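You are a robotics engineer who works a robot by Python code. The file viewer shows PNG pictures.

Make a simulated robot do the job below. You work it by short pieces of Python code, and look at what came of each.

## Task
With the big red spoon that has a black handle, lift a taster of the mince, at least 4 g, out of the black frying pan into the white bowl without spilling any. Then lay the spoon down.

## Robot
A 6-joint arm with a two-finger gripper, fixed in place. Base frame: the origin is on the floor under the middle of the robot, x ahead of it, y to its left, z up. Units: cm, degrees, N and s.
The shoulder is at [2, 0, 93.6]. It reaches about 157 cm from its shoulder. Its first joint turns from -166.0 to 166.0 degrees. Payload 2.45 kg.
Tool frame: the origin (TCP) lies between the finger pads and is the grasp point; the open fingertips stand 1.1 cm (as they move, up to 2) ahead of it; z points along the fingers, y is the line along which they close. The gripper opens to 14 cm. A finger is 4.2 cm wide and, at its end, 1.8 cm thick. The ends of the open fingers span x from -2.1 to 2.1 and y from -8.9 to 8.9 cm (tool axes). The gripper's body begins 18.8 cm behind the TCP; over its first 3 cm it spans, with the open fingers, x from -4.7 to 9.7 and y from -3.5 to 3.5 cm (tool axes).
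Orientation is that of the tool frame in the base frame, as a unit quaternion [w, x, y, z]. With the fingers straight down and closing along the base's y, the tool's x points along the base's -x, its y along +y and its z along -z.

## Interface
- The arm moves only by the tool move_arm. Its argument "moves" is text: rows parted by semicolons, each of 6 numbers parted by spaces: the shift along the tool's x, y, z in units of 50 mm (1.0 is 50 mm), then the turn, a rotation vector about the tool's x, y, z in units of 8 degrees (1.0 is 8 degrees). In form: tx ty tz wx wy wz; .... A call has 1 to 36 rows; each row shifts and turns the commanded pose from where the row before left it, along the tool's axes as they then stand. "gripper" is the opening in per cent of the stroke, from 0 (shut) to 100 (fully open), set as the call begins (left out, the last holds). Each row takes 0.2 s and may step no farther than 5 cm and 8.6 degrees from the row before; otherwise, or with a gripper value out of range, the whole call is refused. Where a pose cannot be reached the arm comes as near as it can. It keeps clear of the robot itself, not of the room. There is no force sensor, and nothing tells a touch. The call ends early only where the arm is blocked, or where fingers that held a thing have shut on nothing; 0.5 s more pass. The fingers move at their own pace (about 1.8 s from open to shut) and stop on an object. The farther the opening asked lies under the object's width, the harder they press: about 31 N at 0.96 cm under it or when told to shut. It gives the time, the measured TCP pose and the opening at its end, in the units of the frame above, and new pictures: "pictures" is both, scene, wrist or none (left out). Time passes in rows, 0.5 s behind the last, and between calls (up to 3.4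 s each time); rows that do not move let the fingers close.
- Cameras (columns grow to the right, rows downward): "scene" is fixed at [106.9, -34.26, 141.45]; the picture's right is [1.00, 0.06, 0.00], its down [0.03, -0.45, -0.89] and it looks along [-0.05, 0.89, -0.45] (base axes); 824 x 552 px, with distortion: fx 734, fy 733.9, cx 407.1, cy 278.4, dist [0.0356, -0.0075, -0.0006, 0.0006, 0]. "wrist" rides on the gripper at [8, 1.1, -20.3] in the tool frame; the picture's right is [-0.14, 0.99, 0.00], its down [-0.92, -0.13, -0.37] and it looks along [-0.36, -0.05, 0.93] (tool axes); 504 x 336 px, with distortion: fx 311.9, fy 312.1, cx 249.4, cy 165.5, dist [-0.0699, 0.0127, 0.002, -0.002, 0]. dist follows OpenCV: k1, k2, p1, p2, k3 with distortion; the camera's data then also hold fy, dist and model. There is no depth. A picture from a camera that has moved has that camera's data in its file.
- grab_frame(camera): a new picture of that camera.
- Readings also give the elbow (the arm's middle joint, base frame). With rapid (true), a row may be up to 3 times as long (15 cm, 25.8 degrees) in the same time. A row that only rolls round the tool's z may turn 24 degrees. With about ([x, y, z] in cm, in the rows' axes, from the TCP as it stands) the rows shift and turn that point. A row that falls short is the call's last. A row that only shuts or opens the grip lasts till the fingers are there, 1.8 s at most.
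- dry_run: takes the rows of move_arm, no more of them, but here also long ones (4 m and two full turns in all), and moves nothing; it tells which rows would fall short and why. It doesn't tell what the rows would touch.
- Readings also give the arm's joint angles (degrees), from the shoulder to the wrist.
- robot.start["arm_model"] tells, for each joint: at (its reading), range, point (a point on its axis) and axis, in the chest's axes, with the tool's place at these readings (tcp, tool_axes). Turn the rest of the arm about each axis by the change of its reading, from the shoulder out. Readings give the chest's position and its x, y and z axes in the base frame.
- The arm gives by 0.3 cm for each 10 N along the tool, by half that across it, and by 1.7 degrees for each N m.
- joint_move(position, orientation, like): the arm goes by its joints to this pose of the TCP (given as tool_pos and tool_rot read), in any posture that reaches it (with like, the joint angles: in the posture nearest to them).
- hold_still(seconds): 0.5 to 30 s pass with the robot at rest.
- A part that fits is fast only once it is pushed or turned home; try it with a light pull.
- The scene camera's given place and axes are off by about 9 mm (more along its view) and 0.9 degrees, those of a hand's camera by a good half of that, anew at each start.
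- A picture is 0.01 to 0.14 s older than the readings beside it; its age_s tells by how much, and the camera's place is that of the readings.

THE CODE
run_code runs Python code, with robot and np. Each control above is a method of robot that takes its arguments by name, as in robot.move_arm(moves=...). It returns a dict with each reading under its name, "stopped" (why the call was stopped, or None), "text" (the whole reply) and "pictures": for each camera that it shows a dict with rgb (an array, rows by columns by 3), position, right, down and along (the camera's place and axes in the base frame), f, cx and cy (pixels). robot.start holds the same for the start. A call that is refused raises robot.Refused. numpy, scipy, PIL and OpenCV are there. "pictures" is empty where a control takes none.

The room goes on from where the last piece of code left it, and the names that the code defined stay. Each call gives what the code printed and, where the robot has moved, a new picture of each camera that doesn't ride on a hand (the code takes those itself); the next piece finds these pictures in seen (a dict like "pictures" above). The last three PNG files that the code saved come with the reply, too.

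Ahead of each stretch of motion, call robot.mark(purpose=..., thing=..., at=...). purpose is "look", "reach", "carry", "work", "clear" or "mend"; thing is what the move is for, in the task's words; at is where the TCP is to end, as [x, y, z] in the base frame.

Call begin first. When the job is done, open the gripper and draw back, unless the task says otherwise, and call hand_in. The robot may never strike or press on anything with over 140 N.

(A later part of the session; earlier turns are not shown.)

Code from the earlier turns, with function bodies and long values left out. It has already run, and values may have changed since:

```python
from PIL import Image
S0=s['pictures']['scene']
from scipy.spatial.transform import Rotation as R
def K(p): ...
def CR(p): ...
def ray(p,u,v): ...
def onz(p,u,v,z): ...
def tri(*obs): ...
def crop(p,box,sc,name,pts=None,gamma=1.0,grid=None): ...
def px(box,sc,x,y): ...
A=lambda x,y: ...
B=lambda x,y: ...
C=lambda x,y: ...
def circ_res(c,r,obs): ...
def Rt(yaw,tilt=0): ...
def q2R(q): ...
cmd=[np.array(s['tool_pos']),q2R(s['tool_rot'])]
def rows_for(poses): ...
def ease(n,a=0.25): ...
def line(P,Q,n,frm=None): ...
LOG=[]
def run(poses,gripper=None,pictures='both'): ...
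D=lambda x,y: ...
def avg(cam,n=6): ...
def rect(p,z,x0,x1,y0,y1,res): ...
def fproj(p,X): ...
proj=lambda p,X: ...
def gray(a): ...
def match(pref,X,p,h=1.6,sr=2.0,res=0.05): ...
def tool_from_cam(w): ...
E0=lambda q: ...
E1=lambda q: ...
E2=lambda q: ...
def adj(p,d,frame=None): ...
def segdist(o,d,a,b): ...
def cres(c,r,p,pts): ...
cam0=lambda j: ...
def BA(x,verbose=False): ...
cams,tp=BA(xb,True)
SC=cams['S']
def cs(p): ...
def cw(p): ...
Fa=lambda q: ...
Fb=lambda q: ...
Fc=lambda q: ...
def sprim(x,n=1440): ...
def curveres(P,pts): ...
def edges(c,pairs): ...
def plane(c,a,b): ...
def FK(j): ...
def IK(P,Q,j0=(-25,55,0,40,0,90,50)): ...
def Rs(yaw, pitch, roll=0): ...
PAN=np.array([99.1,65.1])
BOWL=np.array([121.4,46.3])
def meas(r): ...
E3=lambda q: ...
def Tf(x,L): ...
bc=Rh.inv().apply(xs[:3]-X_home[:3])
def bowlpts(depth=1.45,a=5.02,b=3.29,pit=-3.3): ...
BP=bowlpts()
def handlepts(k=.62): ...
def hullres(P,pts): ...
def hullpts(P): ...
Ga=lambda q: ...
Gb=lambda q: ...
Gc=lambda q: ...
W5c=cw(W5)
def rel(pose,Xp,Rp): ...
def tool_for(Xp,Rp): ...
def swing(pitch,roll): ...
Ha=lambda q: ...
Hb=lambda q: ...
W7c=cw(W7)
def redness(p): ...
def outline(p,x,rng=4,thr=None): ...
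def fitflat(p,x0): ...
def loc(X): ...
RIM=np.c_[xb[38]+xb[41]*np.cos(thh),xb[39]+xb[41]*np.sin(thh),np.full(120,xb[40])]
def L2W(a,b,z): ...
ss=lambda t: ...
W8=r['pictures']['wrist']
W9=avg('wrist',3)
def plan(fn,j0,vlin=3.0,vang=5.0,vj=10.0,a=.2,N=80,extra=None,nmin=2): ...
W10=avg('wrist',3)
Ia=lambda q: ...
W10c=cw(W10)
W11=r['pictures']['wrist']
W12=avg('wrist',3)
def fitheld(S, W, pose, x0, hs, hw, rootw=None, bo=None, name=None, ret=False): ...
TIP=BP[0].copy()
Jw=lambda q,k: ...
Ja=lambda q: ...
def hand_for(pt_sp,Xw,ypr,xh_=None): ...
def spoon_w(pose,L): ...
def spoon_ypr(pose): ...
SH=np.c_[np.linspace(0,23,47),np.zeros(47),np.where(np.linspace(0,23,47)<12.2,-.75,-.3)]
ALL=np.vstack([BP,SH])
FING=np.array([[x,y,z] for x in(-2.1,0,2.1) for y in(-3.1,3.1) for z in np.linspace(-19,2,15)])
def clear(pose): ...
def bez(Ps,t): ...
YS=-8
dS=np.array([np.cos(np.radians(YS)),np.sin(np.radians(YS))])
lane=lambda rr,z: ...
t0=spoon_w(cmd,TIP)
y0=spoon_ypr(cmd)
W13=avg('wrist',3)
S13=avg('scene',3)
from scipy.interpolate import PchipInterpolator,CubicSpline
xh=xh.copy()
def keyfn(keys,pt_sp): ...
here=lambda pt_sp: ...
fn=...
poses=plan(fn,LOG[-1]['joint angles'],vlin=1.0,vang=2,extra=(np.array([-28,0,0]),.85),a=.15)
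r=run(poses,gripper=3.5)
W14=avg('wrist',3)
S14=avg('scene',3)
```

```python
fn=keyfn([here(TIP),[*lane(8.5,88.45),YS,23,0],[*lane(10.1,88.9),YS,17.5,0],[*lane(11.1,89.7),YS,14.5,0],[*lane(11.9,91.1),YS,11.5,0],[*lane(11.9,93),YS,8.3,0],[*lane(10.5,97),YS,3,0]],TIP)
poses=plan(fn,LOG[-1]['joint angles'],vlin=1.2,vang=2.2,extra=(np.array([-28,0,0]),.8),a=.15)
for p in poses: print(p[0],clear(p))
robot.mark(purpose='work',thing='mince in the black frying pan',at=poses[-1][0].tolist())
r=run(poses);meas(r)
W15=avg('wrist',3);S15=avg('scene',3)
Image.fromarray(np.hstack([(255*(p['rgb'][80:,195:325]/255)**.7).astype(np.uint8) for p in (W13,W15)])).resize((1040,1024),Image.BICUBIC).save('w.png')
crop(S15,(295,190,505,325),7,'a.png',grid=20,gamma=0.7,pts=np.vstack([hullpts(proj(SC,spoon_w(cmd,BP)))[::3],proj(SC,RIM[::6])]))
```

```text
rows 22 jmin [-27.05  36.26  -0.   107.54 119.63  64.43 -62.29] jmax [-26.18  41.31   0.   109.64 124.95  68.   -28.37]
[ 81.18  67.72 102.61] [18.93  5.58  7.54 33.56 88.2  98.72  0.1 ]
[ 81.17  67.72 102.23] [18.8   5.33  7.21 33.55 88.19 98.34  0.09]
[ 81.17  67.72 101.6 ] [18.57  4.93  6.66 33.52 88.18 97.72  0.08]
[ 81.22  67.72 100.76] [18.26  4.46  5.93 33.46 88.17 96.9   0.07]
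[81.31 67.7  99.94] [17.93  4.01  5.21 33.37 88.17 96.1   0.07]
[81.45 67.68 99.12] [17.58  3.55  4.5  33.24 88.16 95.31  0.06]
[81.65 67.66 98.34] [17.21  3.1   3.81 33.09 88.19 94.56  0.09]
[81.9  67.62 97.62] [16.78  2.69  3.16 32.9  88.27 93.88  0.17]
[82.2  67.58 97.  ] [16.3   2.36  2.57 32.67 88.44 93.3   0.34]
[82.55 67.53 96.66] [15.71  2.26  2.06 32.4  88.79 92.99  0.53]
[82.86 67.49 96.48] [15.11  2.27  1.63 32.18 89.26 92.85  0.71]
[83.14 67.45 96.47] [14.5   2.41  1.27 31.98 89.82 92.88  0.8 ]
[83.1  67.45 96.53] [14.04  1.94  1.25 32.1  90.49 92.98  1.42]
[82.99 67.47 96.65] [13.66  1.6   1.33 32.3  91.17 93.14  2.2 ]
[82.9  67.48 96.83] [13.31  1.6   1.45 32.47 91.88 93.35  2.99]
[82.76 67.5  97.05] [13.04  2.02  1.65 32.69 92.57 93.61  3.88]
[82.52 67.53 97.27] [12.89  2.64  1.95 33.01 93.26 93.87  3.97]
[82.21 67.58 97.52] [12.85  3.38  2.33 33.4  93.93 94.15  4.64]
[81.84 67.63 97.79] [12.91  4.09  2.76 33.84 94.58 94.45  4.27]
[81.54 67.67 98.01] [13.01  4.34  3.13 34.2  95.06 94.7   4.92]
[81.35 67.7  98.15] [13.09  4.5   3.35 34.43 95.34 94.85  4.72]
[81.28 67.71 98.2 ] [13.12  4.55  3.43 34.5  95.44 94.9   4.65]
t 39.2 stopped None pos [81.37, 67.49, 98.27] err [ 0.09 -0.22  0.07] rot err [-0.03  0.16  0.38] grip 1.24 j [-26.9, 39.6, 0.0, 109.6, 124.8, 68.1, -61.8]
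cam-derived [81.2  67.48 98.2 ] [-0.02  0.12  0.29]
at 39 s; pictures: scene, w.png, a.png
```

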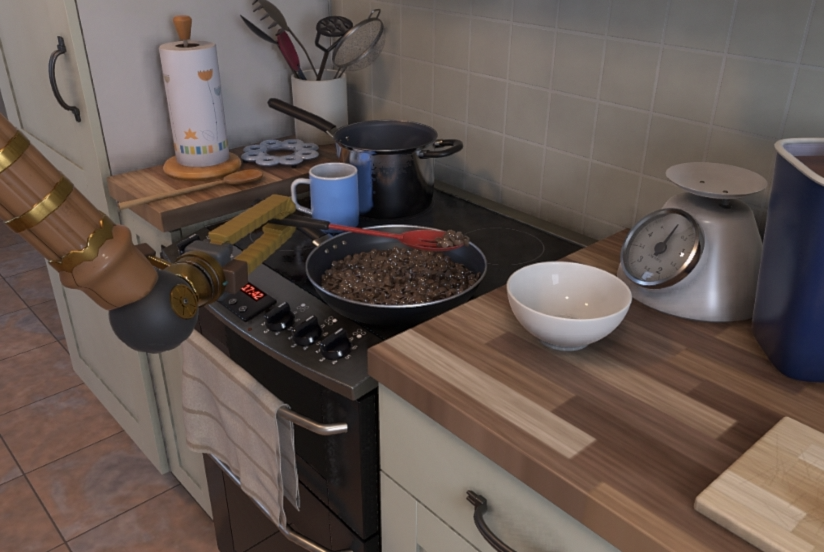

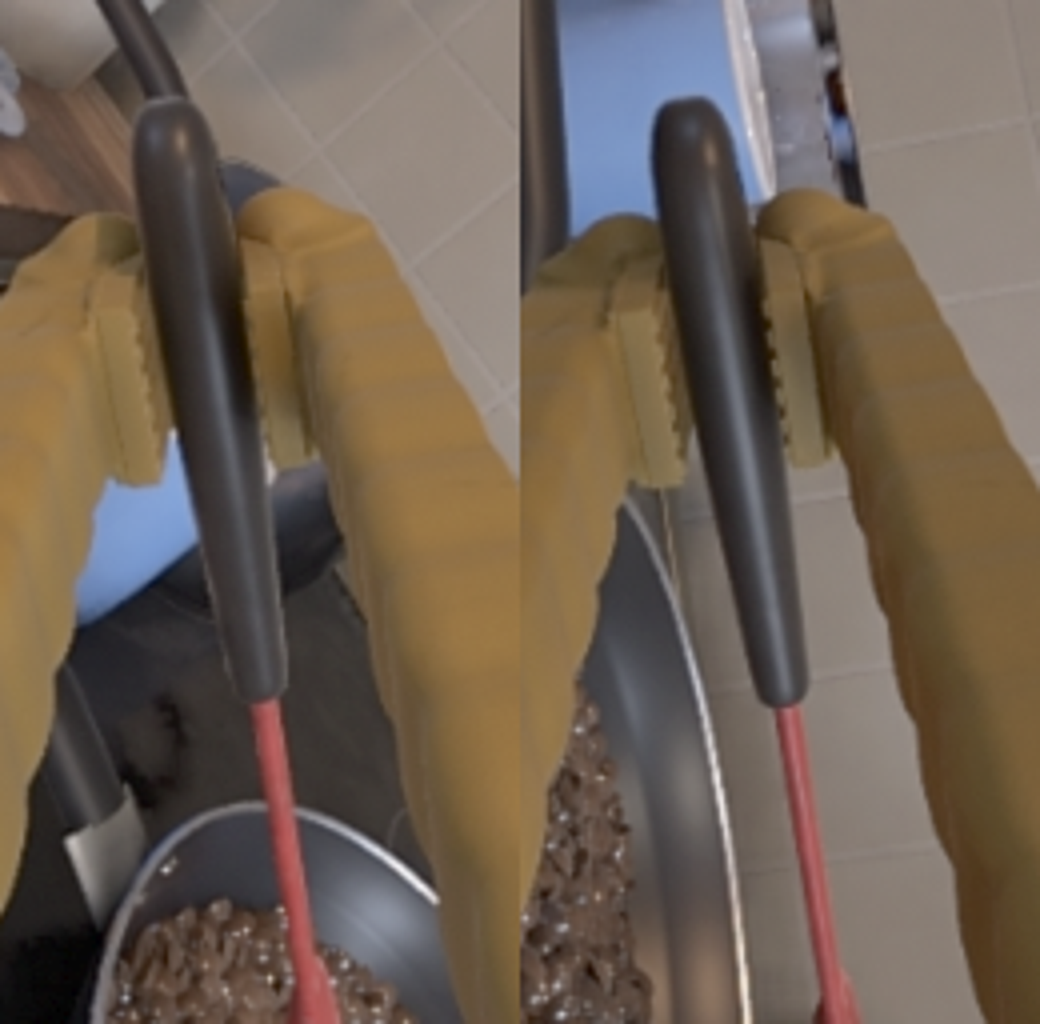

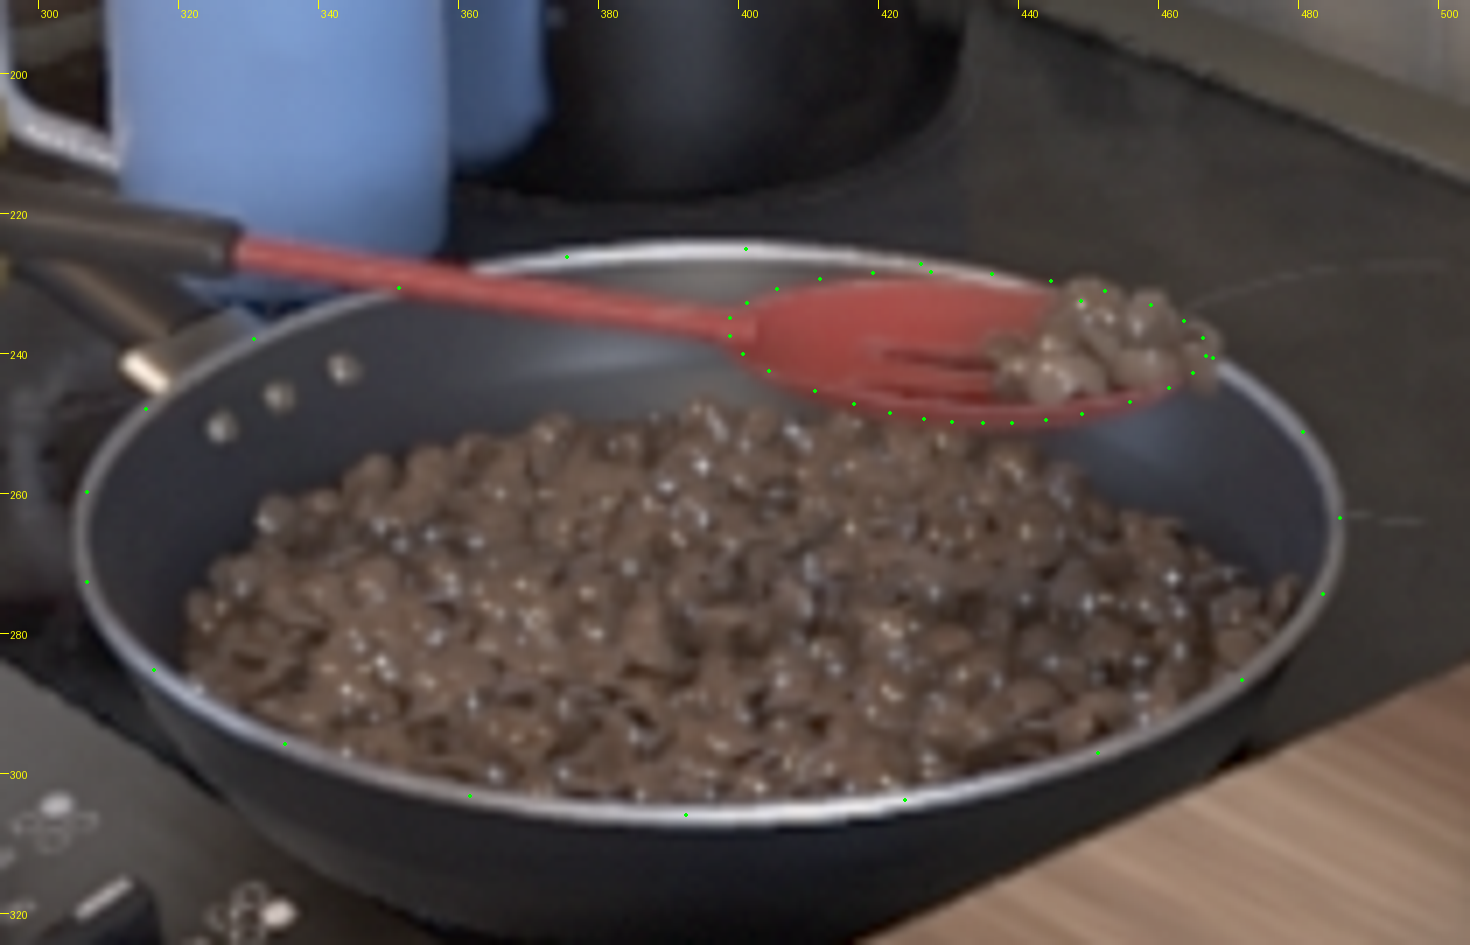

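```python
S15=avg('scene',10)
crop(S15,(395,218,477,262),16,'a.png',grid=10,gamma=0.6)
crop(W9,(275,0,425,135),8,'b.png',grid=10,gamma=0.6)
W9c=cw(W9);print('cm per px',np.linalg.norm(onz(W9c,330,60,89.4)-onz(W9c,331,60,89.4)),np.linalg.norm(onz(W9c,330,60,89.4)-onz(W9c,330,61,89.4)))
crop(W14,(130,235,320,336),7,'c.png',grid=10,gamma=0.6)
print(np.linalg.norm(spoon_w(cmd,bc)-SC['position'])/734)
```

```text
cm per px 0.08005600030833677 0.07615739228700198
0.14617270620494882
at 39 s; pictures: a.png, b.png, c.png
```

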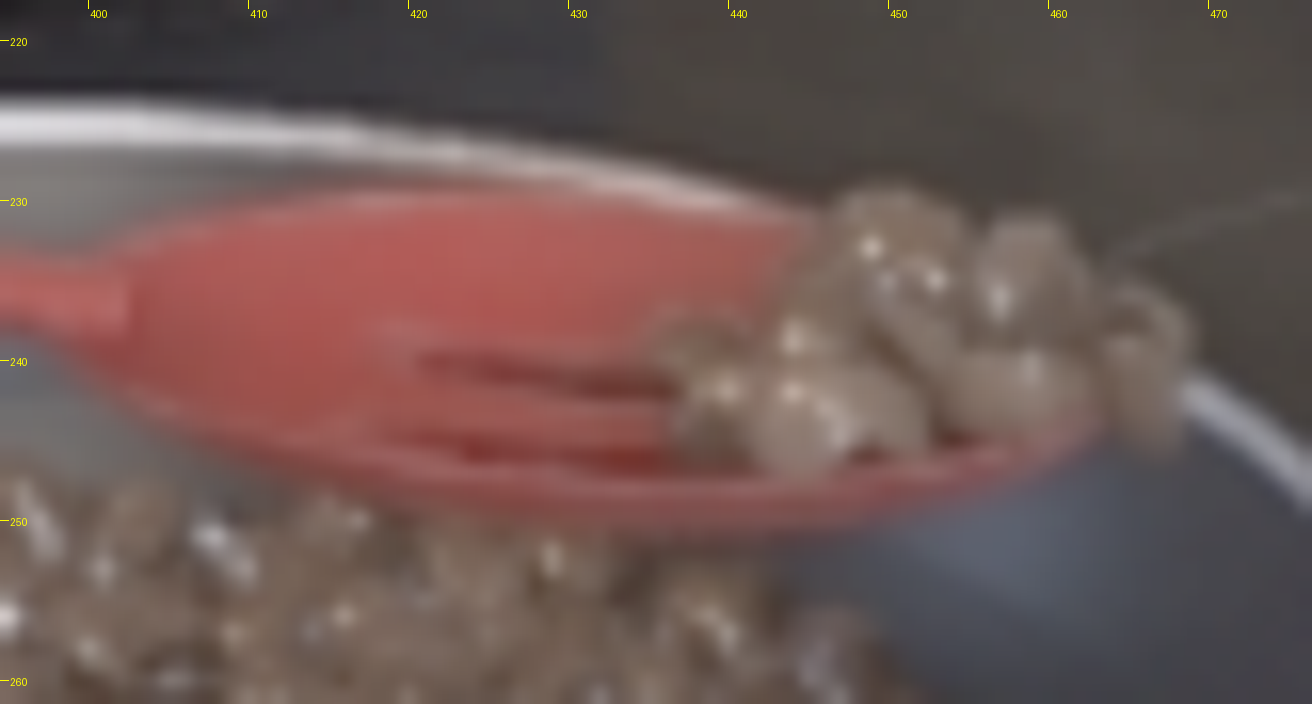

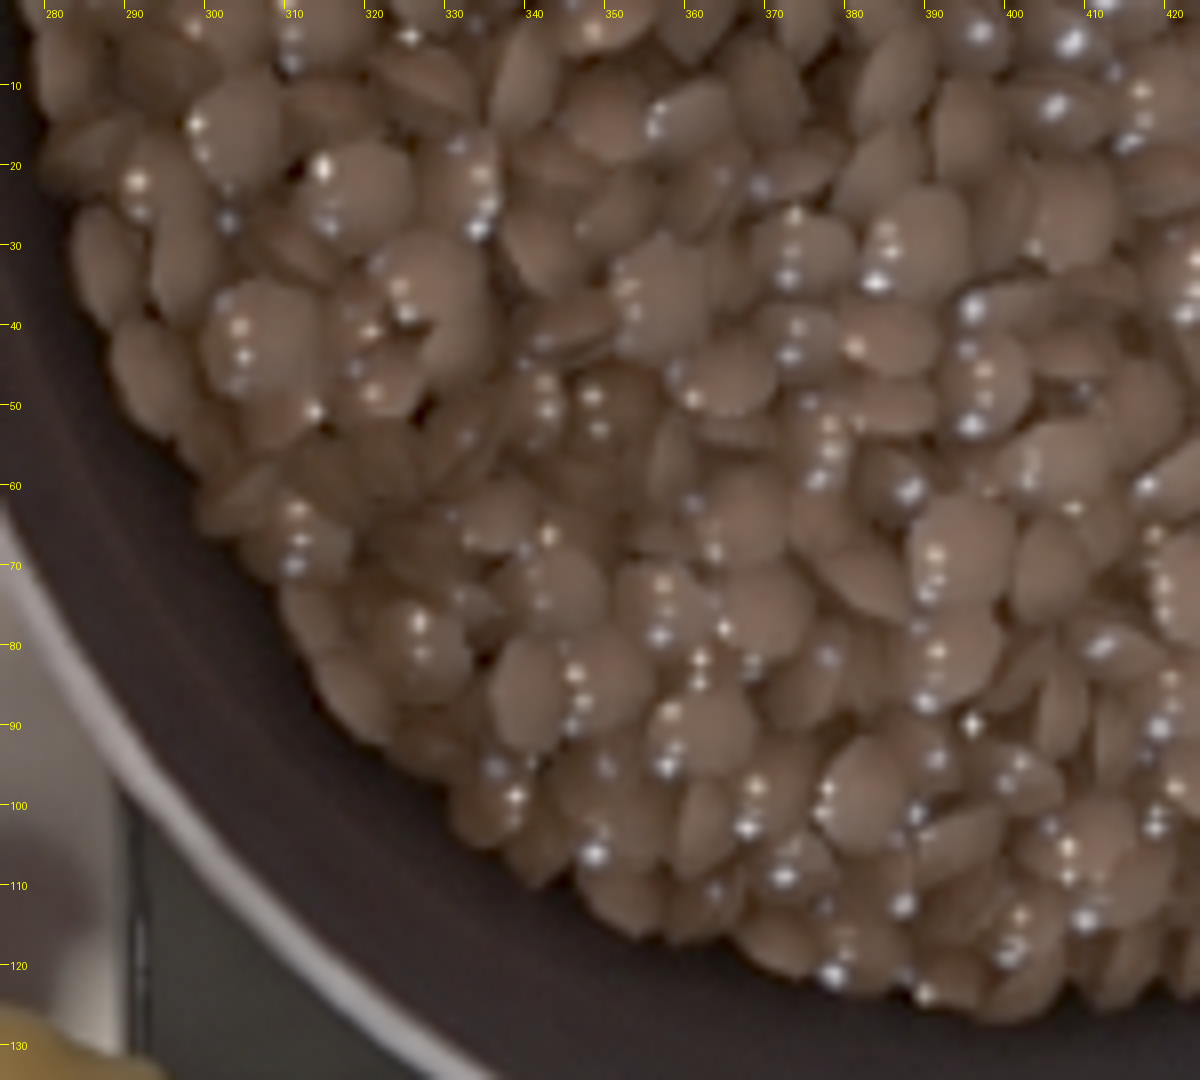

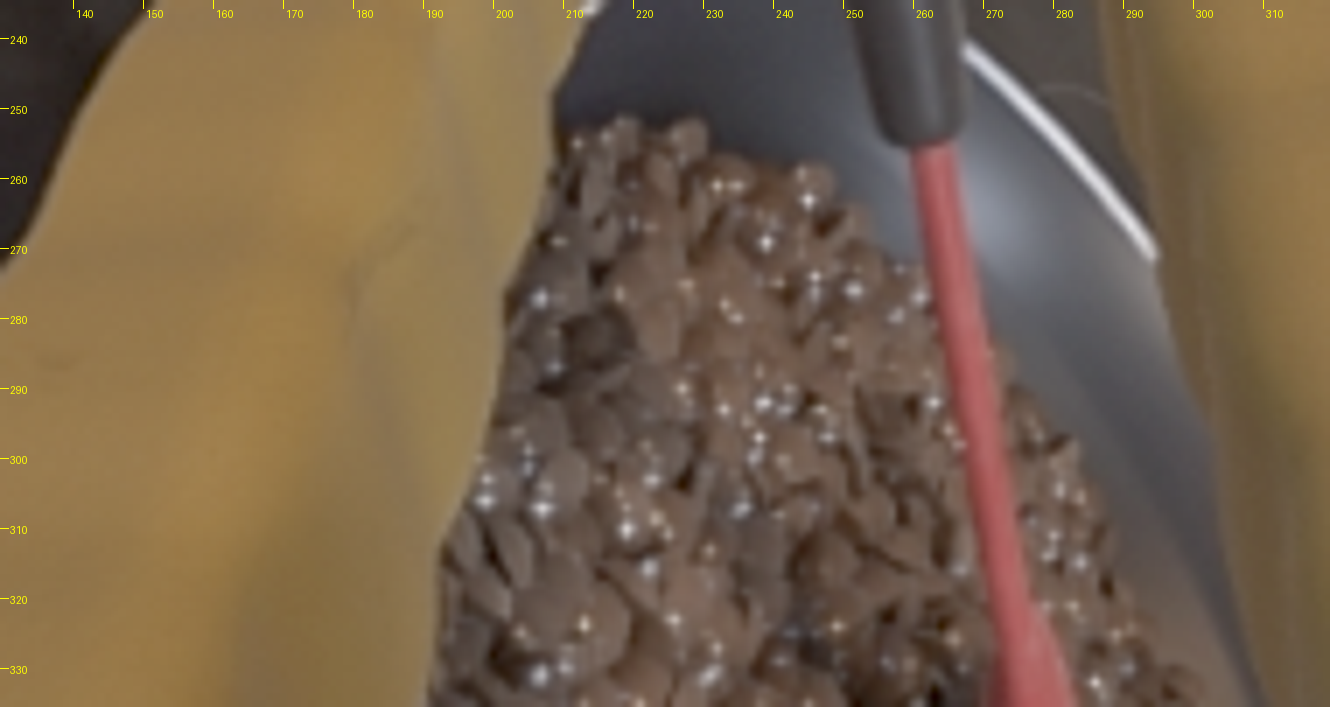

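```python
def ring(r_,z,n=90):
    t=np.linspace(0,2*np.pi,n);return np.c_[PAN[0]+r_*np.cos(t),PAN[1]+r_*np.sin(t),np.full(n,z)]
rings=np.vstack([ring(9,88.1),ring(10.3,88.45),ring(11.4,89.3),ring(12.3,90.6),ring(13.3,92.6)])
crop(W10,(150,0,260,150),8,'a.png',gamma=0.4,pts=proj(W10c,rings),grid=20)
crop(W15,(130,150,300,336),6,'b.png',gamma=0.5,pts=proj(cw(W15),rings),grid=20)
crop(S0,(295,210,505,345),7,'c.png',gamma=0.45,pts=proj(SC,rings),grid=20)
```

```text
at 39 s; pictures: a.png, b.png, c.png
```

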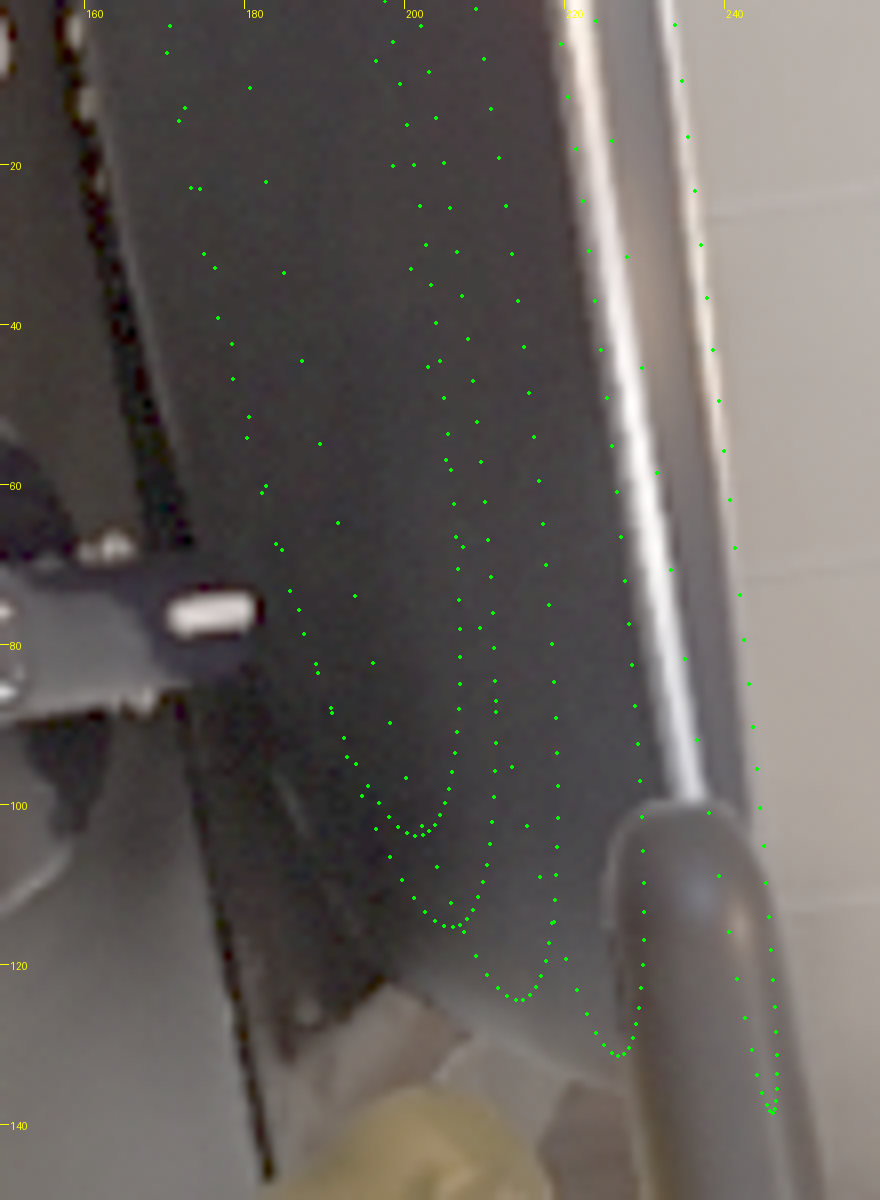

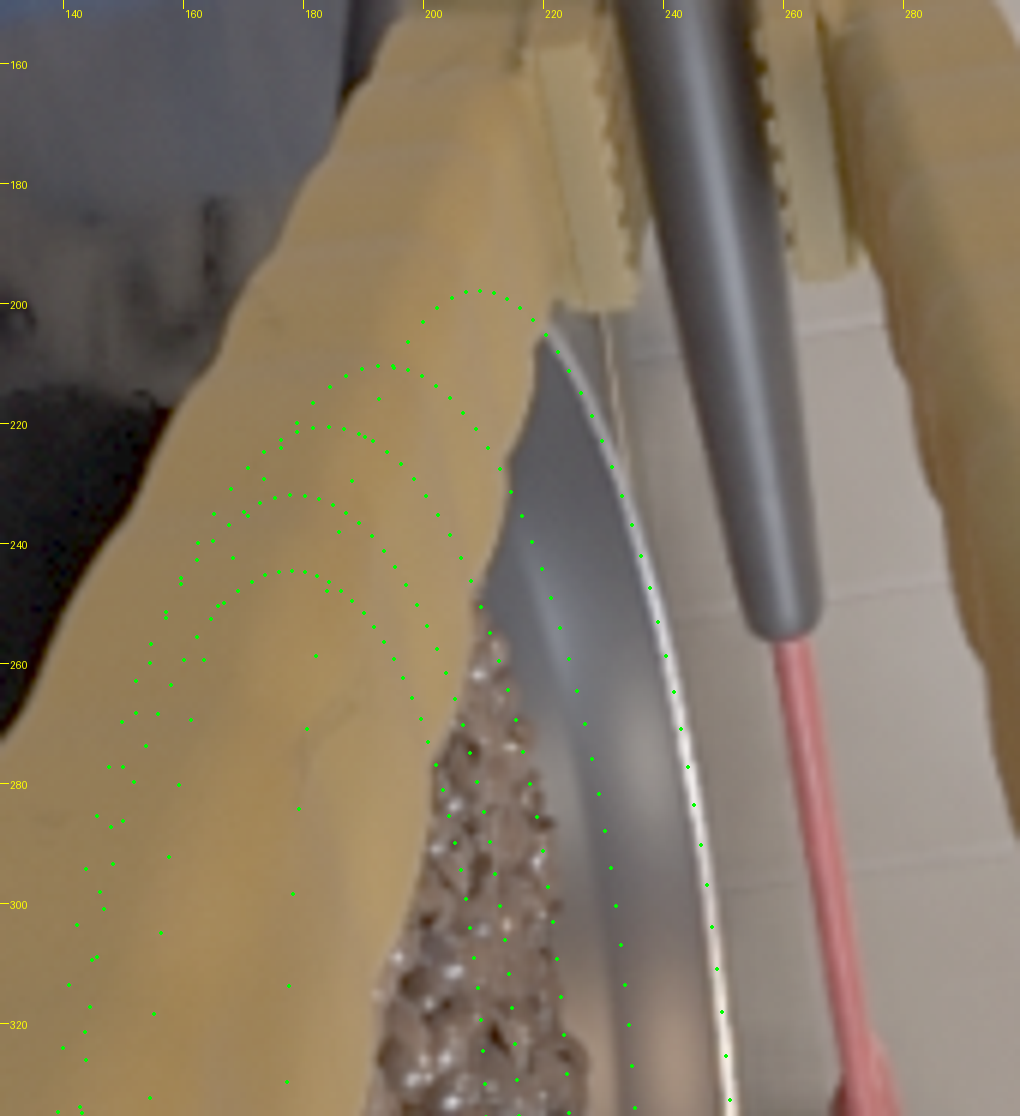

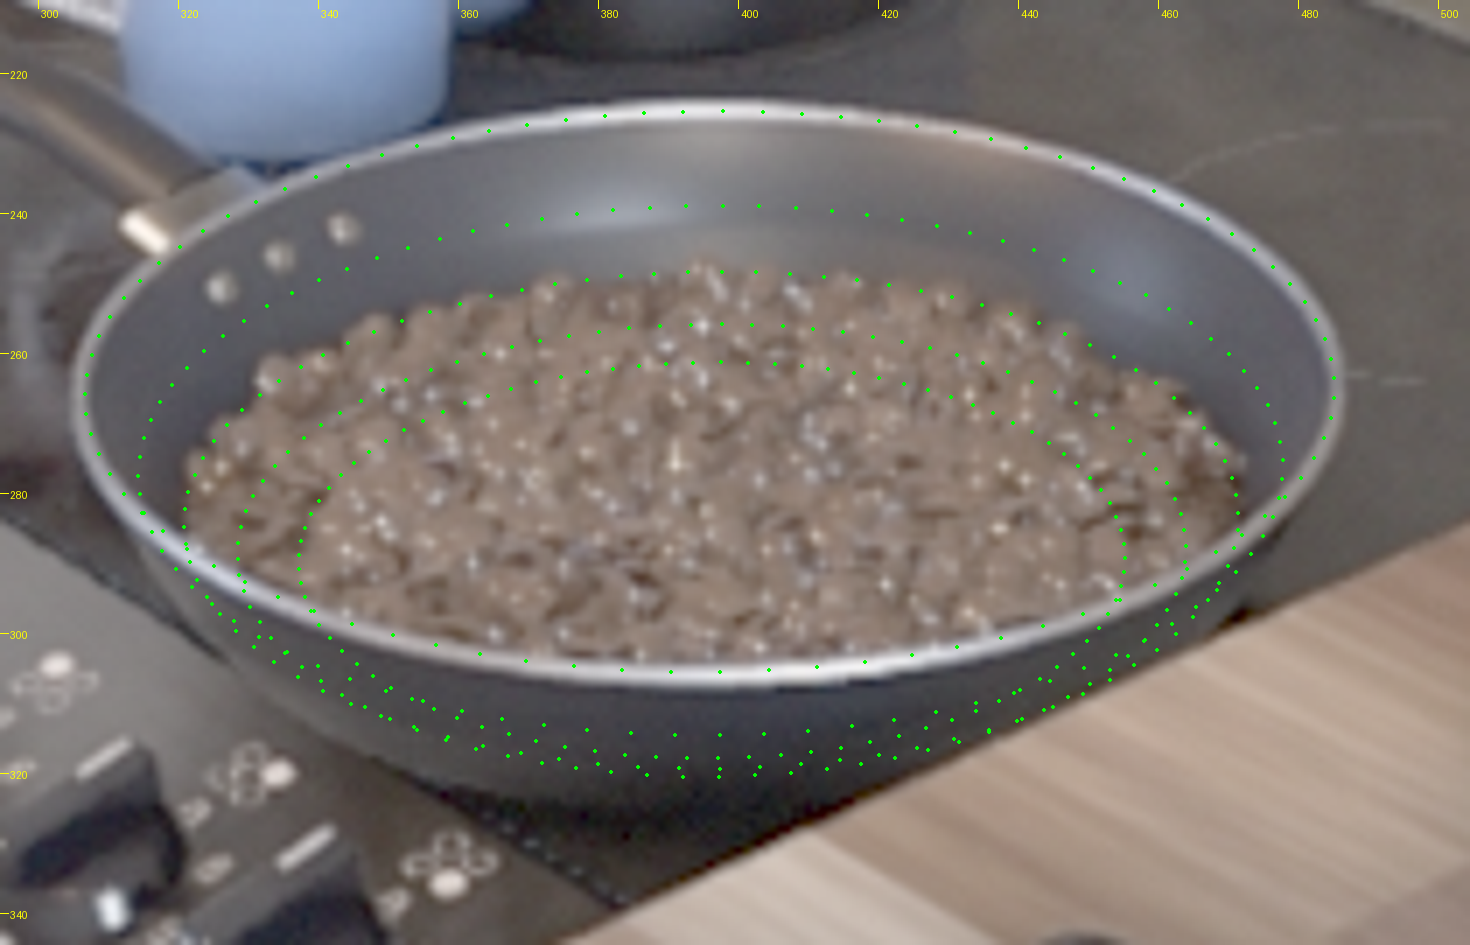

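```python
W8c=cw(W8)
print('hob trim',tri((W7c,*D(749,48)),(W8c,*px((130,40),4,555,68)),(cams[1],*D(972,356)),(W5c,*px((170,0),3,684-480,68))))
print('panel corner',tri((W7c,*D(745,69)),(W8c,*px((130,40),4,545,91)),(cams[1],*D(966,362)),(W5c,*px((170,0),3,678-480,83))))
# front edge of the glass seen from the side (W10) and from above (W9)
o,n=plane(W9c,px((130,0),4,642,400),px((130,0),4,644,520))
for q in [(480,10),(520,250),(550,440)]:
    oo,d=ray(W10c,*D(*q));print(oo+d*((o-oo)@n)/(d@n))
for q in [C(100,410),C(400,605),C(690,778)]:
    oo,d=ray(SC,*q);print('S',oo+d*((o-oo)@n)/(d@n))
def tangent(c,q):
    o,d=ray(c,*q);t=np.linspace(10,130,2400);X=o+t[:,None]*d;return np.c_[np.linalg.norm(X[:,:2]-PAN,axis=1),X[:,2]]
for q in [(390,975),(470,1032),(560,1075),(620,1092),(345,930),(290,800)]:
    T_=tangent(W10c,px((150,0),8,*q));print('W10',T_[T_[:,0].argmin()])
for q in [(150,580),(200,645),(260,700),(340,752),(430,790),(520,815)]:
    T_=tangent(SC,px((295,210),7,*q));print('S',[round(float(np.interp(-z,-T_[:,1],T_[:,0])),2) for z in(90.5,90,89.5,89,88.5,88,87.6)])
```

```text
hob trim (array([100.82,  48.92,  87.55]), [0.13, 0.09, 0.2, 0.13])
panel corner (array([100.98,  48.44,  87.68]), [0.22, 0.04, 0.28, 0.21])
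[91.94 57.7  87.6 ]
[96.14 53.44 87.59]
[99.82 49.72 87.5 ]
S [75.64 74.32 87.24]
S [87.73 62.06 87.16]
S [97.49 52.04 87.69]
W10 [10.85 87.52]
W10 [11.75 88.57]
W10 [12.48 89.77]
W10 [12.8  90.57]
W10 [10.17 86.94]
W10 [ 8.3  86.34]
S [12.89, 12.62, 12.42, 12.28, 12.21, 12.2, 12.25]
S [13.3, 12.85, 12.44, 12.08, 11.78, 11.54, 11.4]
S [13.88, 13.3, 12.74, 12.23, 11.75, 11.32, 11.01]
S [14.57, 13.89, 13.22, 12.58, 11.96, 11.37, 10.92]
S [15.11, 14.36, 13.62, 12.9, 12.19, 11.49, 10.95]
S [15.48, 14.7, 13.93, 13.15, 12.39, 11.63, 11.03]
at 39 s; pictures: none, as the robot has not moved
```

```python
WR=[0,9.6,10.4,11.0,11.5,12.0,12.4,13.2,13.7,13.71];WZ=[87.85,87.85,88.05,88.45,89.05,89.85,90.7,92.6,92.8,80]
def clear(pose):
    X=spoon_w(pose,ALL);F=pose[0]+pose[1].apply(FING)
    dr=lambda X,c,r,z:np.hypot(np.linalg.norm(X[:,:2]-c,axis=1)-r,X[:,2]-z).min()
    rr=np.linalg.norm(X[:,:2]-PAN,axis=1); wall=np.interp(rr,WR,WZ)
    return np.array([dr(X,BOWL,7.35,98.9),dr(X,PAN,13.45,92.6),dr(F,PAN,13.45,92.6),dr(F,BOWL,7.35,98.9),X[:,2].min(),F[:,2].min(),(X[:,2]-wall).min()])
Y2=7;d2=np.array([np.cos(np.radians(Y2)),np.sin(np.radians(Y2))]);n2=np.array([-d2[1],d2[0]])
lane2=lambda rr,z,off=3.2:np.r_[PAN+rr*d2+off*n2,z]
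fn=keyfn([here(TIP),[*lane2(4,95.6,0.6),0,15,0],[*lane2(-2,93.5,2.9),6,36,0],[*lane2(-3.3,90.8),Y2,47,0]],TIP)
keysB=[[*lane2(-3.3,90.8),Y2,47,0],[*lane2(-2.4,88.6),Y2,48,0],[*lane2(-1.0,87.75),Y2,47,0],[*lane2(2,87.7),Y2,41,0],[*lane2(7.2,87.8),Y2,34,0]]
fnA=keyfn([here(TIP),[*lane2(4,95.6,0.6),0,15,0],[*lane2(-2,93.5,2.9),6,36,0]]+keysB,TIP)
def plan2(fn,speed,a=.12,N=300):
    ts=np.linspace(0,1,N+1);ps=[fn(t) for t in ts];c=[0]
    for i in range(N):
        vl,va,vt=speed(ps[i])
        d=[np.linalg.norm(ps[i+1][0]-ps[i][0])/vl,np.degrees((ps[i][1].inv()*ps[i+1][1]).magnitude())/va,np.linalg.norm(spoon_w(ps[i+1],TIP)-spoon_w(ps[i],TIP))/vt]
        c.append(c[-1]+np.linalg.norm(d,4)+1e-9)
    n=int(np.ceil(c[-1]/(1-a)));print('rows',n)
    return [fn(float(np.interp(u*c[-1],c,ts))) for u in ease(n,a)]
def speedA(p):
    k=np.interp(spoon_w(p,TIP)[2],[89.5,94],[0,1]); return 1.0+1.8*k,2+3*k,.85+1.3*k
poses=plan2(fnA,speedA,a=.09)
for p in poses: print(p[0],spoon_w(p,TIP),clear(p))
print(robot.dry_run(moves=rows_for(poses))['text'])
```

```text
rows 31
[80.97 67.64 98.33] [109.2   63.77  96.95] [13.41  4.64  3.76 34.7  95.42 95.02  4.5 ]
[80.04 67.45 98.77] [108.31  64.17  96.8 ] [14.26  4.89  4.76 35.29 95.36 95.42  4.8 ]
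[78.6  67.13 99.65] [106.86  64.78  96.51] [15.65  5.34  6.49 36.17 95.26 96.22  5.28]
[ 77.15  66.78 100.79] [105.27  65.41  96.16] [17.16  6.14  8.41 37.03 95.14 97.26  6.24]
[ 75.89  66.44 102.07] [103.72  65.96  95.79] [18.62  6.6  10.28 37.76 95.   98.45  6.71]
[ 74.84  66.12 103.45] [102.2   66.42  95.4 ] [20.01  6.85 12.08 38.36 94.83 99.74  6.98]
[ 74.03  65.85 104.97] [100.76  66.82  95.06] [ 21.32   7.02  13.81  38.8   94.69 101.18   6.84]
[ 73.49  65.64 106.53] [99.41 67.18 94.71] [ 22.55   6.89  15.41  39.07  94.49 102.68   6.64]
[ 73.27  65.49 108.06] [98.18 67.47 94.3 ] [ 23.67   6.27  16.8   39.09  94.18 104.17   6.33]
[ 73.42  65.42 109.47] [97.14 67.68 93.78] [ 24.62   5.69  17.91  38.84  93.7  105.56   5.85]
[ 73.97  65.41 110.59] [96.41 67.77 93.14] [ 25.29   5.21  18.58  38.28  93.07 106.68   5.22]
[ 74.73  65.44 111.36] [95.91 67.81 92.39] [ 25.79   4.77  18.89  37.52  92.33 107.47   4.48]
[ 75.51  65.51 111.69] [95.54 67.84 91.5 ] [ 26.23   4.29  18.85  36.65  91.46 107.84   3.61]
[ 76.06  65.61 111.16] [95.48 67.89 90.39] [ 26.55   3.81  18.19  35.81  90.35 107.33   2.5 ]
[ 76.51  65.66 110.46] [95.77 67.93 89.54] [ 26.57   3.67  17.38  35.09  89.5  106.64   1.65]
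[ 76.94  65.71 109.87] [96.13 67.96 88.88] [ 26.51   3.7   16.66  34.44  88.84 106.05   0.99]
[ 77.4   65.76 109.29] [96.61 68.02 88.31] [ 26.36   3.84  15.92  33.8   88.27 105.46   0.42]
[ 77.85  65.82 108.71] [97.22 68.09 87.89] [ 26.09   4.14  15.16  33.19  87.85 104.88  -0.  ]
[ 78.33  65.88 108.3 ] [97.97 68.19 87.74] [ 25.66   4.62  14.52  32.65  87.7  104.46  -0.15]
[ 78.59  65.91 107.81] [98.71 68.28 87.72] [ 25.22   5.06  13.9   32.31  87.67 103.95  -0.18]
[ 78.73  65.93 107.24] [99.39 68.36 87.71] [ 24.83   5.23  13.28  32.07  87.65 103.36  -0.2 ]
[ 78.89  65.95 106.66] [100.06  68.44  87.7 ] [ 24.45   5.32  12.65  31.82  87.64 102.77  -0.21]
[ 79.17  65.98 106.14] [100.79  68.53  87.7 ] [ 24.04   5.47  12.    31.48  87.64 102.24  -0.21]
[ 79.54  66.02 105.67] [101.54  68.62  87.7 ] [ 23.61   5.64  11.36  31.06  87.64 101.77  -0.21]
[ 79.94  66.07 105.22] [102.3   68.72  87.71] [ 23.19   5.81  10.72  30.61  87.64 101.31  -0.21]
[ 80.37  66.13 104.79] [103.07  68.81  87.72] [ 22.77   5.97  10.08  30.14  87.65 100.88  -0.2 ]
[ 80.83  66.18 104.39] [103.83  68.91  87.74] [ 22.36   6.13   9.45  29.65  87.66 100.48  -0.19]
[ 81.33  66.24 104.02] [104.61  69.    87.76] [ 21.96   6.31   8.85  29.13  87.68 100.11  -0.17]
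[ 81.81  66.3  103.72] [105.3   69.09  87.78] [21.6   6.34  8.33 28.64 87.7  99.81 -0.15]
[ 82.1   66.34 103.56] [105.72  69.14  87.79] [21.39  6.34  8.04 28.34 87.71 99.65 -0.14]
[ 82.21  66.35 103.51] [105.86  69.15  87.8 ] [21.32  6.34  7.95 28.24 87.72 99.6  -0.13]
every row is in reach
at 39 s; pictures: scene
```

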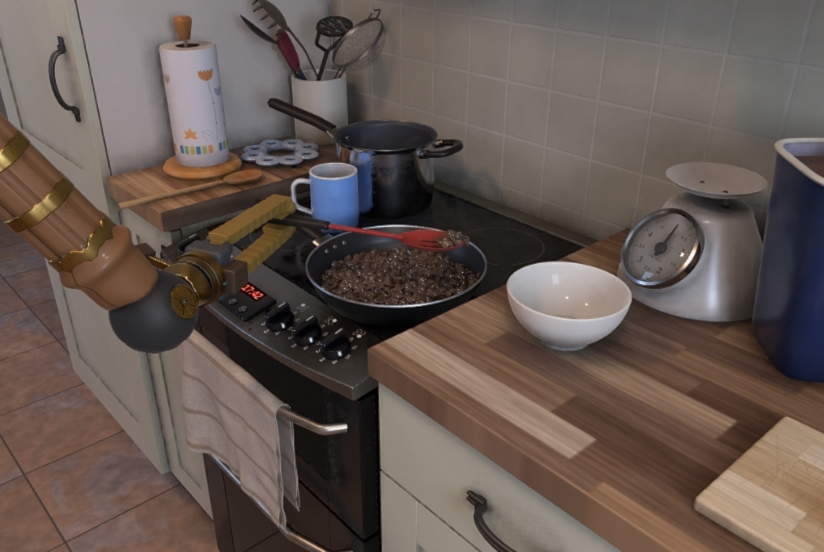

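```python
keysB=[[*lane2(-3.3,90.8),Y2,45,0],[*lane2(-2.4,88.7),Y2,45.5,0],[*lane2(-1.0,88.0),Y2,43.5,0],[*lane2(2,87.88),Y2,39,0],[*lane2(7.2,87.92),Y2,34,0]]
fnA=keyfn([here(TIP),[*lane2(4,95.6,0.6),0,14,0],[*lane2(-2,93.5,2.9),6,35,0]]+keysB,TIP)
poses=plan2(fnA,speedA,a=.09)
robot.mark(purpose='work',thing='mince in the black frying pan',at=poses[-1][0].tolist())
r=run(poses);meas(r)
W16=avg('wrist',3);S16=avg('scene',3)
Image.fromarray(np.hstack([(255*(p['rgb'][80:,195:325]/255)**.7).astype(np.uint8) for p in (W13,W16)])).resize((1040,1024),Image.BICUBIC).save('w.png')
crop(S16,(295,190,505,325),7,'a.png',grid=20,gamma=0.7,pts=np.vstack([hullpts(proj(SC,spoon_w(cmd,BP)))[::3],proj(SC,RIM[::6])]))
```

```text
rows 30
t 45.7 stopped None pos [82.16, 66.39, 103.53] err [-0.05  0.04 -0.1 ] rot err [-0.06  0.23 -0.04] grip 1.24 j [-22.7, 40.1, 0.0, 97.8, 100.8, 73.7, -14.9]
cam-derived [ 81.92  66.3  103.65] [-0.12  0.22 -0.26]
at 46 s; pictures: scene, w.png, a.png
```

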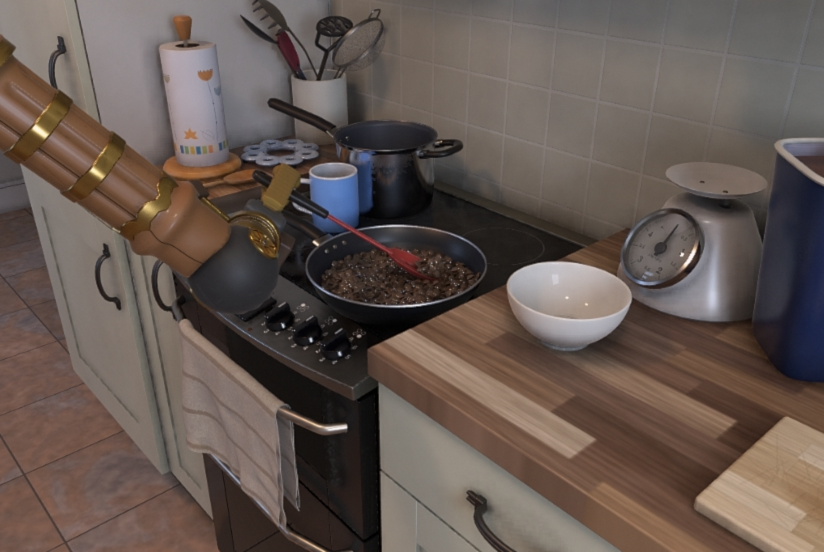

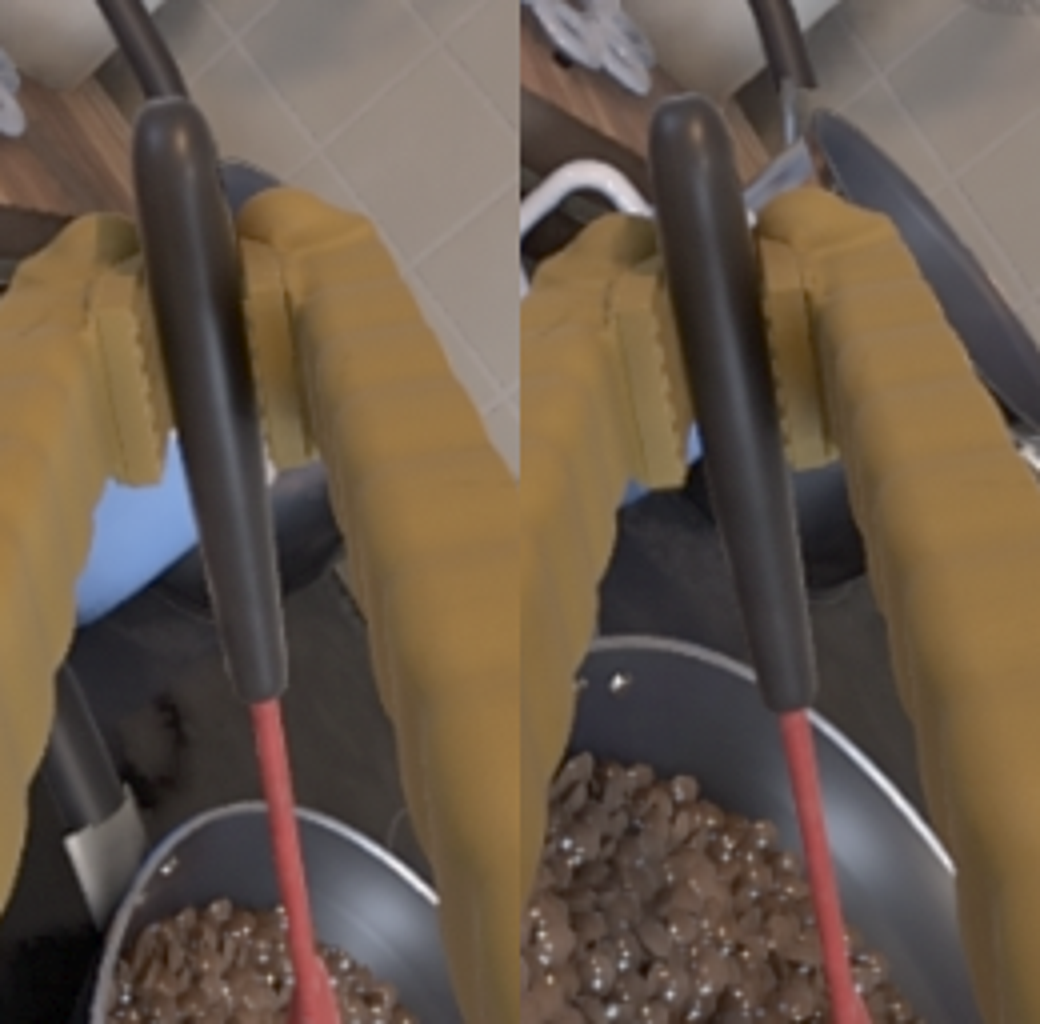

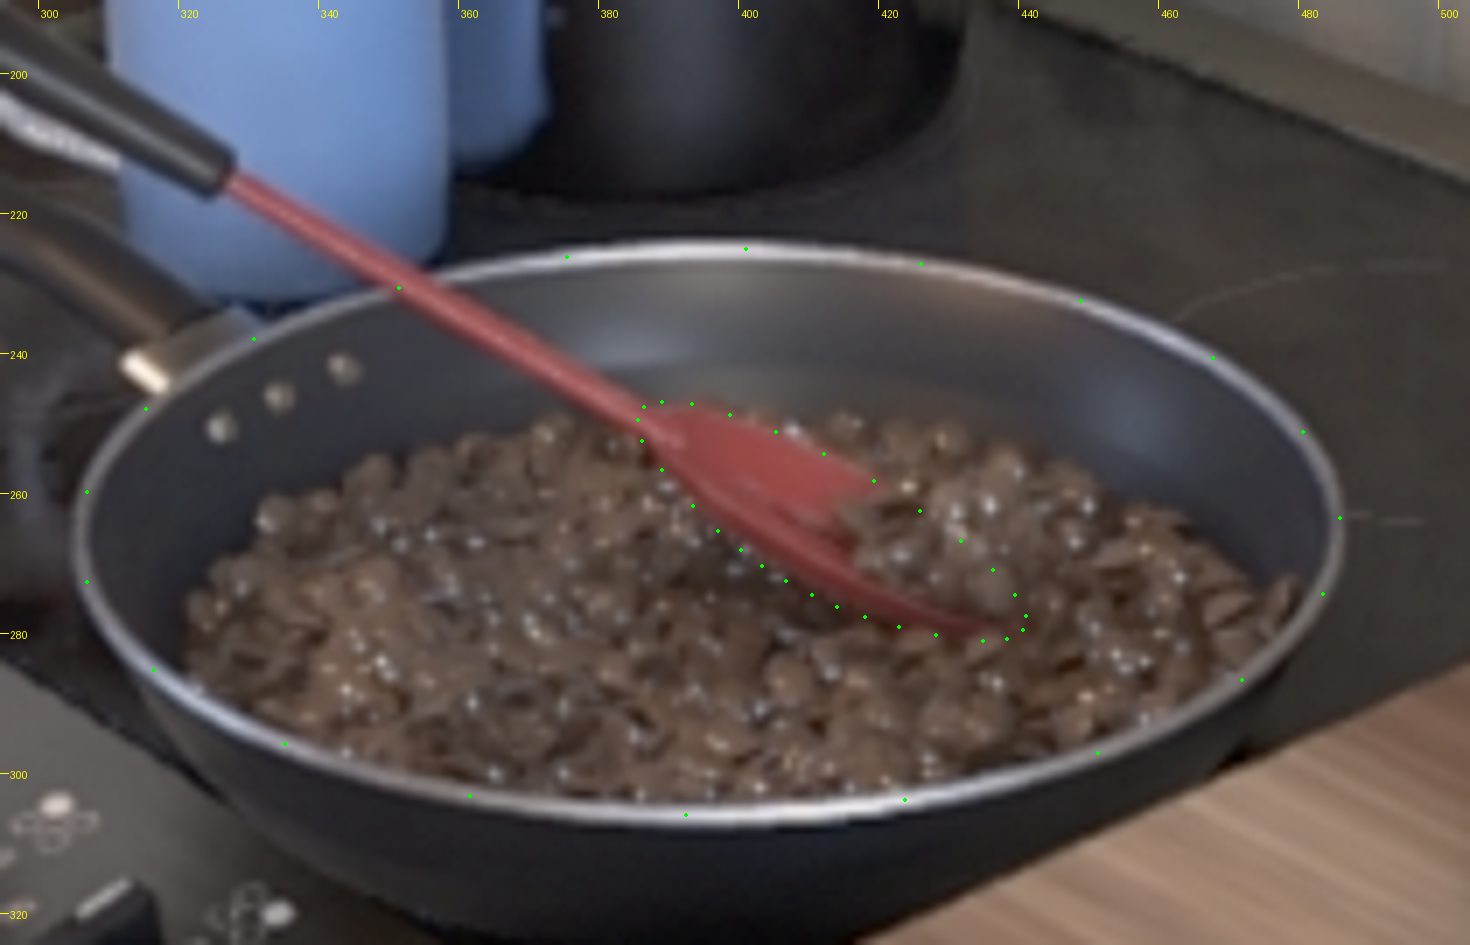

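```python
hw16=[px((195,80),4,q[0]-520,q[1]) for q in [(688,92),(660,104),(648,145),(663,270),(696,440),(730,580),(762,700),(792,712),(817,692),(803,560),(762,270),(735,140),(720,103)]]
Ka=lambda q:px((295,190),7,*q)
hs16=[Ka(q) for q in [(5,78),(100,138),(205,198),(50,30),(140,90),(233,155)]]
bo16=[Ka(q) for q in [(690,400),(750,416),(820,452),(875,487),(655,458),(700,512),(770,565),(850,607),(930,631)]]
x16,_=fitheld(S16,W16,meas(LOG[-1]),xh,hs16,hw16,bo=bo16);print(xh)
```

```text
cam-derived [ 81.92  66.3  103.65] [-0.12  0.22 -0.26]
in hand [-4.44 -0.55 -0.08  3.04 -1.16  2.41] rms 0.95 world [ 78.33  65.76 106.02   4.36  32.65  -1.55] tip [105.99  67.87  88.66] centre [101.63  67.53  91.12] grip pt [-0.05 -0.31  0.01]
[-4.16 -0.5  -0.07  5.54 -0.14  2.58]
at 46 s; pictures: none, as the robot has not moved
```

```python
xh=xh.copy();xh[3]=3.04;xh[0]=-4.35;xh[1]=-0.55
print(here(TIP))
Y3=4.8;l3=lambda rr,z:lane2(rr,z,2.0)
fn=keyfn([here(TIP),[*l3(8.9,88.25),Y3,24,0],[*l3(10.2,88.75),Y3,18,0],[*l3(11.0,89.5),Y3,15,0],[*l3(11.2,90.6),Y3,12.5,0],[*l3(10.6,92.2),Y3,9,0],[*lane2(8.6,95,1.3),Y3-1,3.5,0],[*lane2(7,97.3,0.5),Y3-2,0,0]],TIP)
poses=plan2(fn,lambda p:(1.2,2.2,.8),a=.15)
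for p in poses: print(p[0],clear(p))
robot.mark(purpose='work',thing='mince in the black frying pan',at=poses[-1][0].tolist())
r=run(poses);meas(r)
W17=avg('wrist',3);S17=avg('scene',8)
crop(S17,(380,205,470,262),14,'b.png',grid=10,gamma=0.6)
crop(S17,(295,190,505,325),7,'a.png',grid=20,gamma=0.7,pts=np.vstack([hullpts(proj(SC,spoon_w(cmd,BP)))[::3],proj(SC,RIM[::6])]))
```

```text
[105.89  67.7   88.1    4.    33.85  -1.68]
rows 26
[ 82.18  66.35 103.53] [20.32  6.5   7.97 28.28 88.01 99.62  0.16]
[ 82.11  66.34 103.22] [20.29  6.28  7.7  28.3  88.01 99.31  0.16]
[ 82.01  66.33 102.7 ] [20.25  5.93  7.26 28.34 88.01 98.81  0.16]
[ 81.89  66.31 101.97] [20.17  5.44  6.64 28.37 88.01 98.1   0.16]
[ 81.8   66.3  101.15] [20.07  4.93  5.96 28.4  88.01 97.3   0.16]
[ 81.74  66.29 100.32] [19.95  4.42  5.26 28.41 88.   96.5   0.15]
[81.73 66.31 99.49] [19.81  3.89  4.58 28.41 88.   95.69  0.15]
[81.76 66.34 98.68] [19.63  3.37  3.93 28.4  88.02 94.91  0.17]
[81.84 66.36 97.93] [19.41  2.89  3.34 28.37 88.1  94.18  0.25]
[81.99 66.38 97.24] [19.13  2.47  2.8  28.3  88.23 93.53  0.38]
[82.26 66.43 96.76] [18.77  2.24  2.29 28.12 88.51 93.09  0.66]
[82.38 66.45 96.49] [18.38  2.14  2.01 28.1  88.97 92.85  0.89]
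[82.34 66.45 96.45] [18.03  2.2   1.96 28.24 89.59 92.85  1.44]
[82.1  66.43 96.4 ] [17.78  2.23  2.1  28.57 90.2  92.84  2.13]
[81.68 66.39 96.35] [17.66  2.21  2.42 29.08 90.76 92.83  2.12]
[81.24 66.33 96.33] [17.57  2.24  2.78 29.61 91.32 92.85  2.16]
[80.77 66.24 96.32] [17.47  2.29  3.17 30.21 91.85 92.88  2.22]
[80.28 66.14 96.32] [17.39  2.35  3.6  30.85 92.34 92.92  2.29]
[79.8  66.03 96.35] [17.31  2.44  4.03 31.5  92.83 92.98  2.39]
[79.33 65.91 96.4 ] [17.25  2.58  4.46 32.13 93.33 93.08  2.56]
[78.89 65.8  96.5 ] [17.2   2.78  4.86 32.72 93.85 93.21  2.62]
[78.47 65.67 96.63] [17.16  3.02  5.26 33.29 94.37 93.38  2.88]
[78.11 65.55 96.78] [17.13  3.25  5.6  33.8  94.84 93.55  3.18]
[77.86 65.46 96.89] [17.12  3.45  5.85 34.15 95.18 93.69  3.27]
[77.71 65.4  96.97] [17.12  3.58  5.99 34.37 95.38 93.78  3.99]
[77.66 65.38 97.  ] [17.12  3.62  6.04 34.44 95.45 93.81  4.01]
t 51.9 stopped None pos [77.62, 65.3, 96.92] err [-0.04 -0.08 -0.08] rot err [0.01 0.33 0.23] grip 1.23 j [-23.7, 41.4, 0.0, 107.2, 109.3, 75.6, -60.3]
cam-derived [77.56 65.29 96.89] [0.16 0.29 0.14]
at 52 s; pictures: scene, b.png, a.png
```

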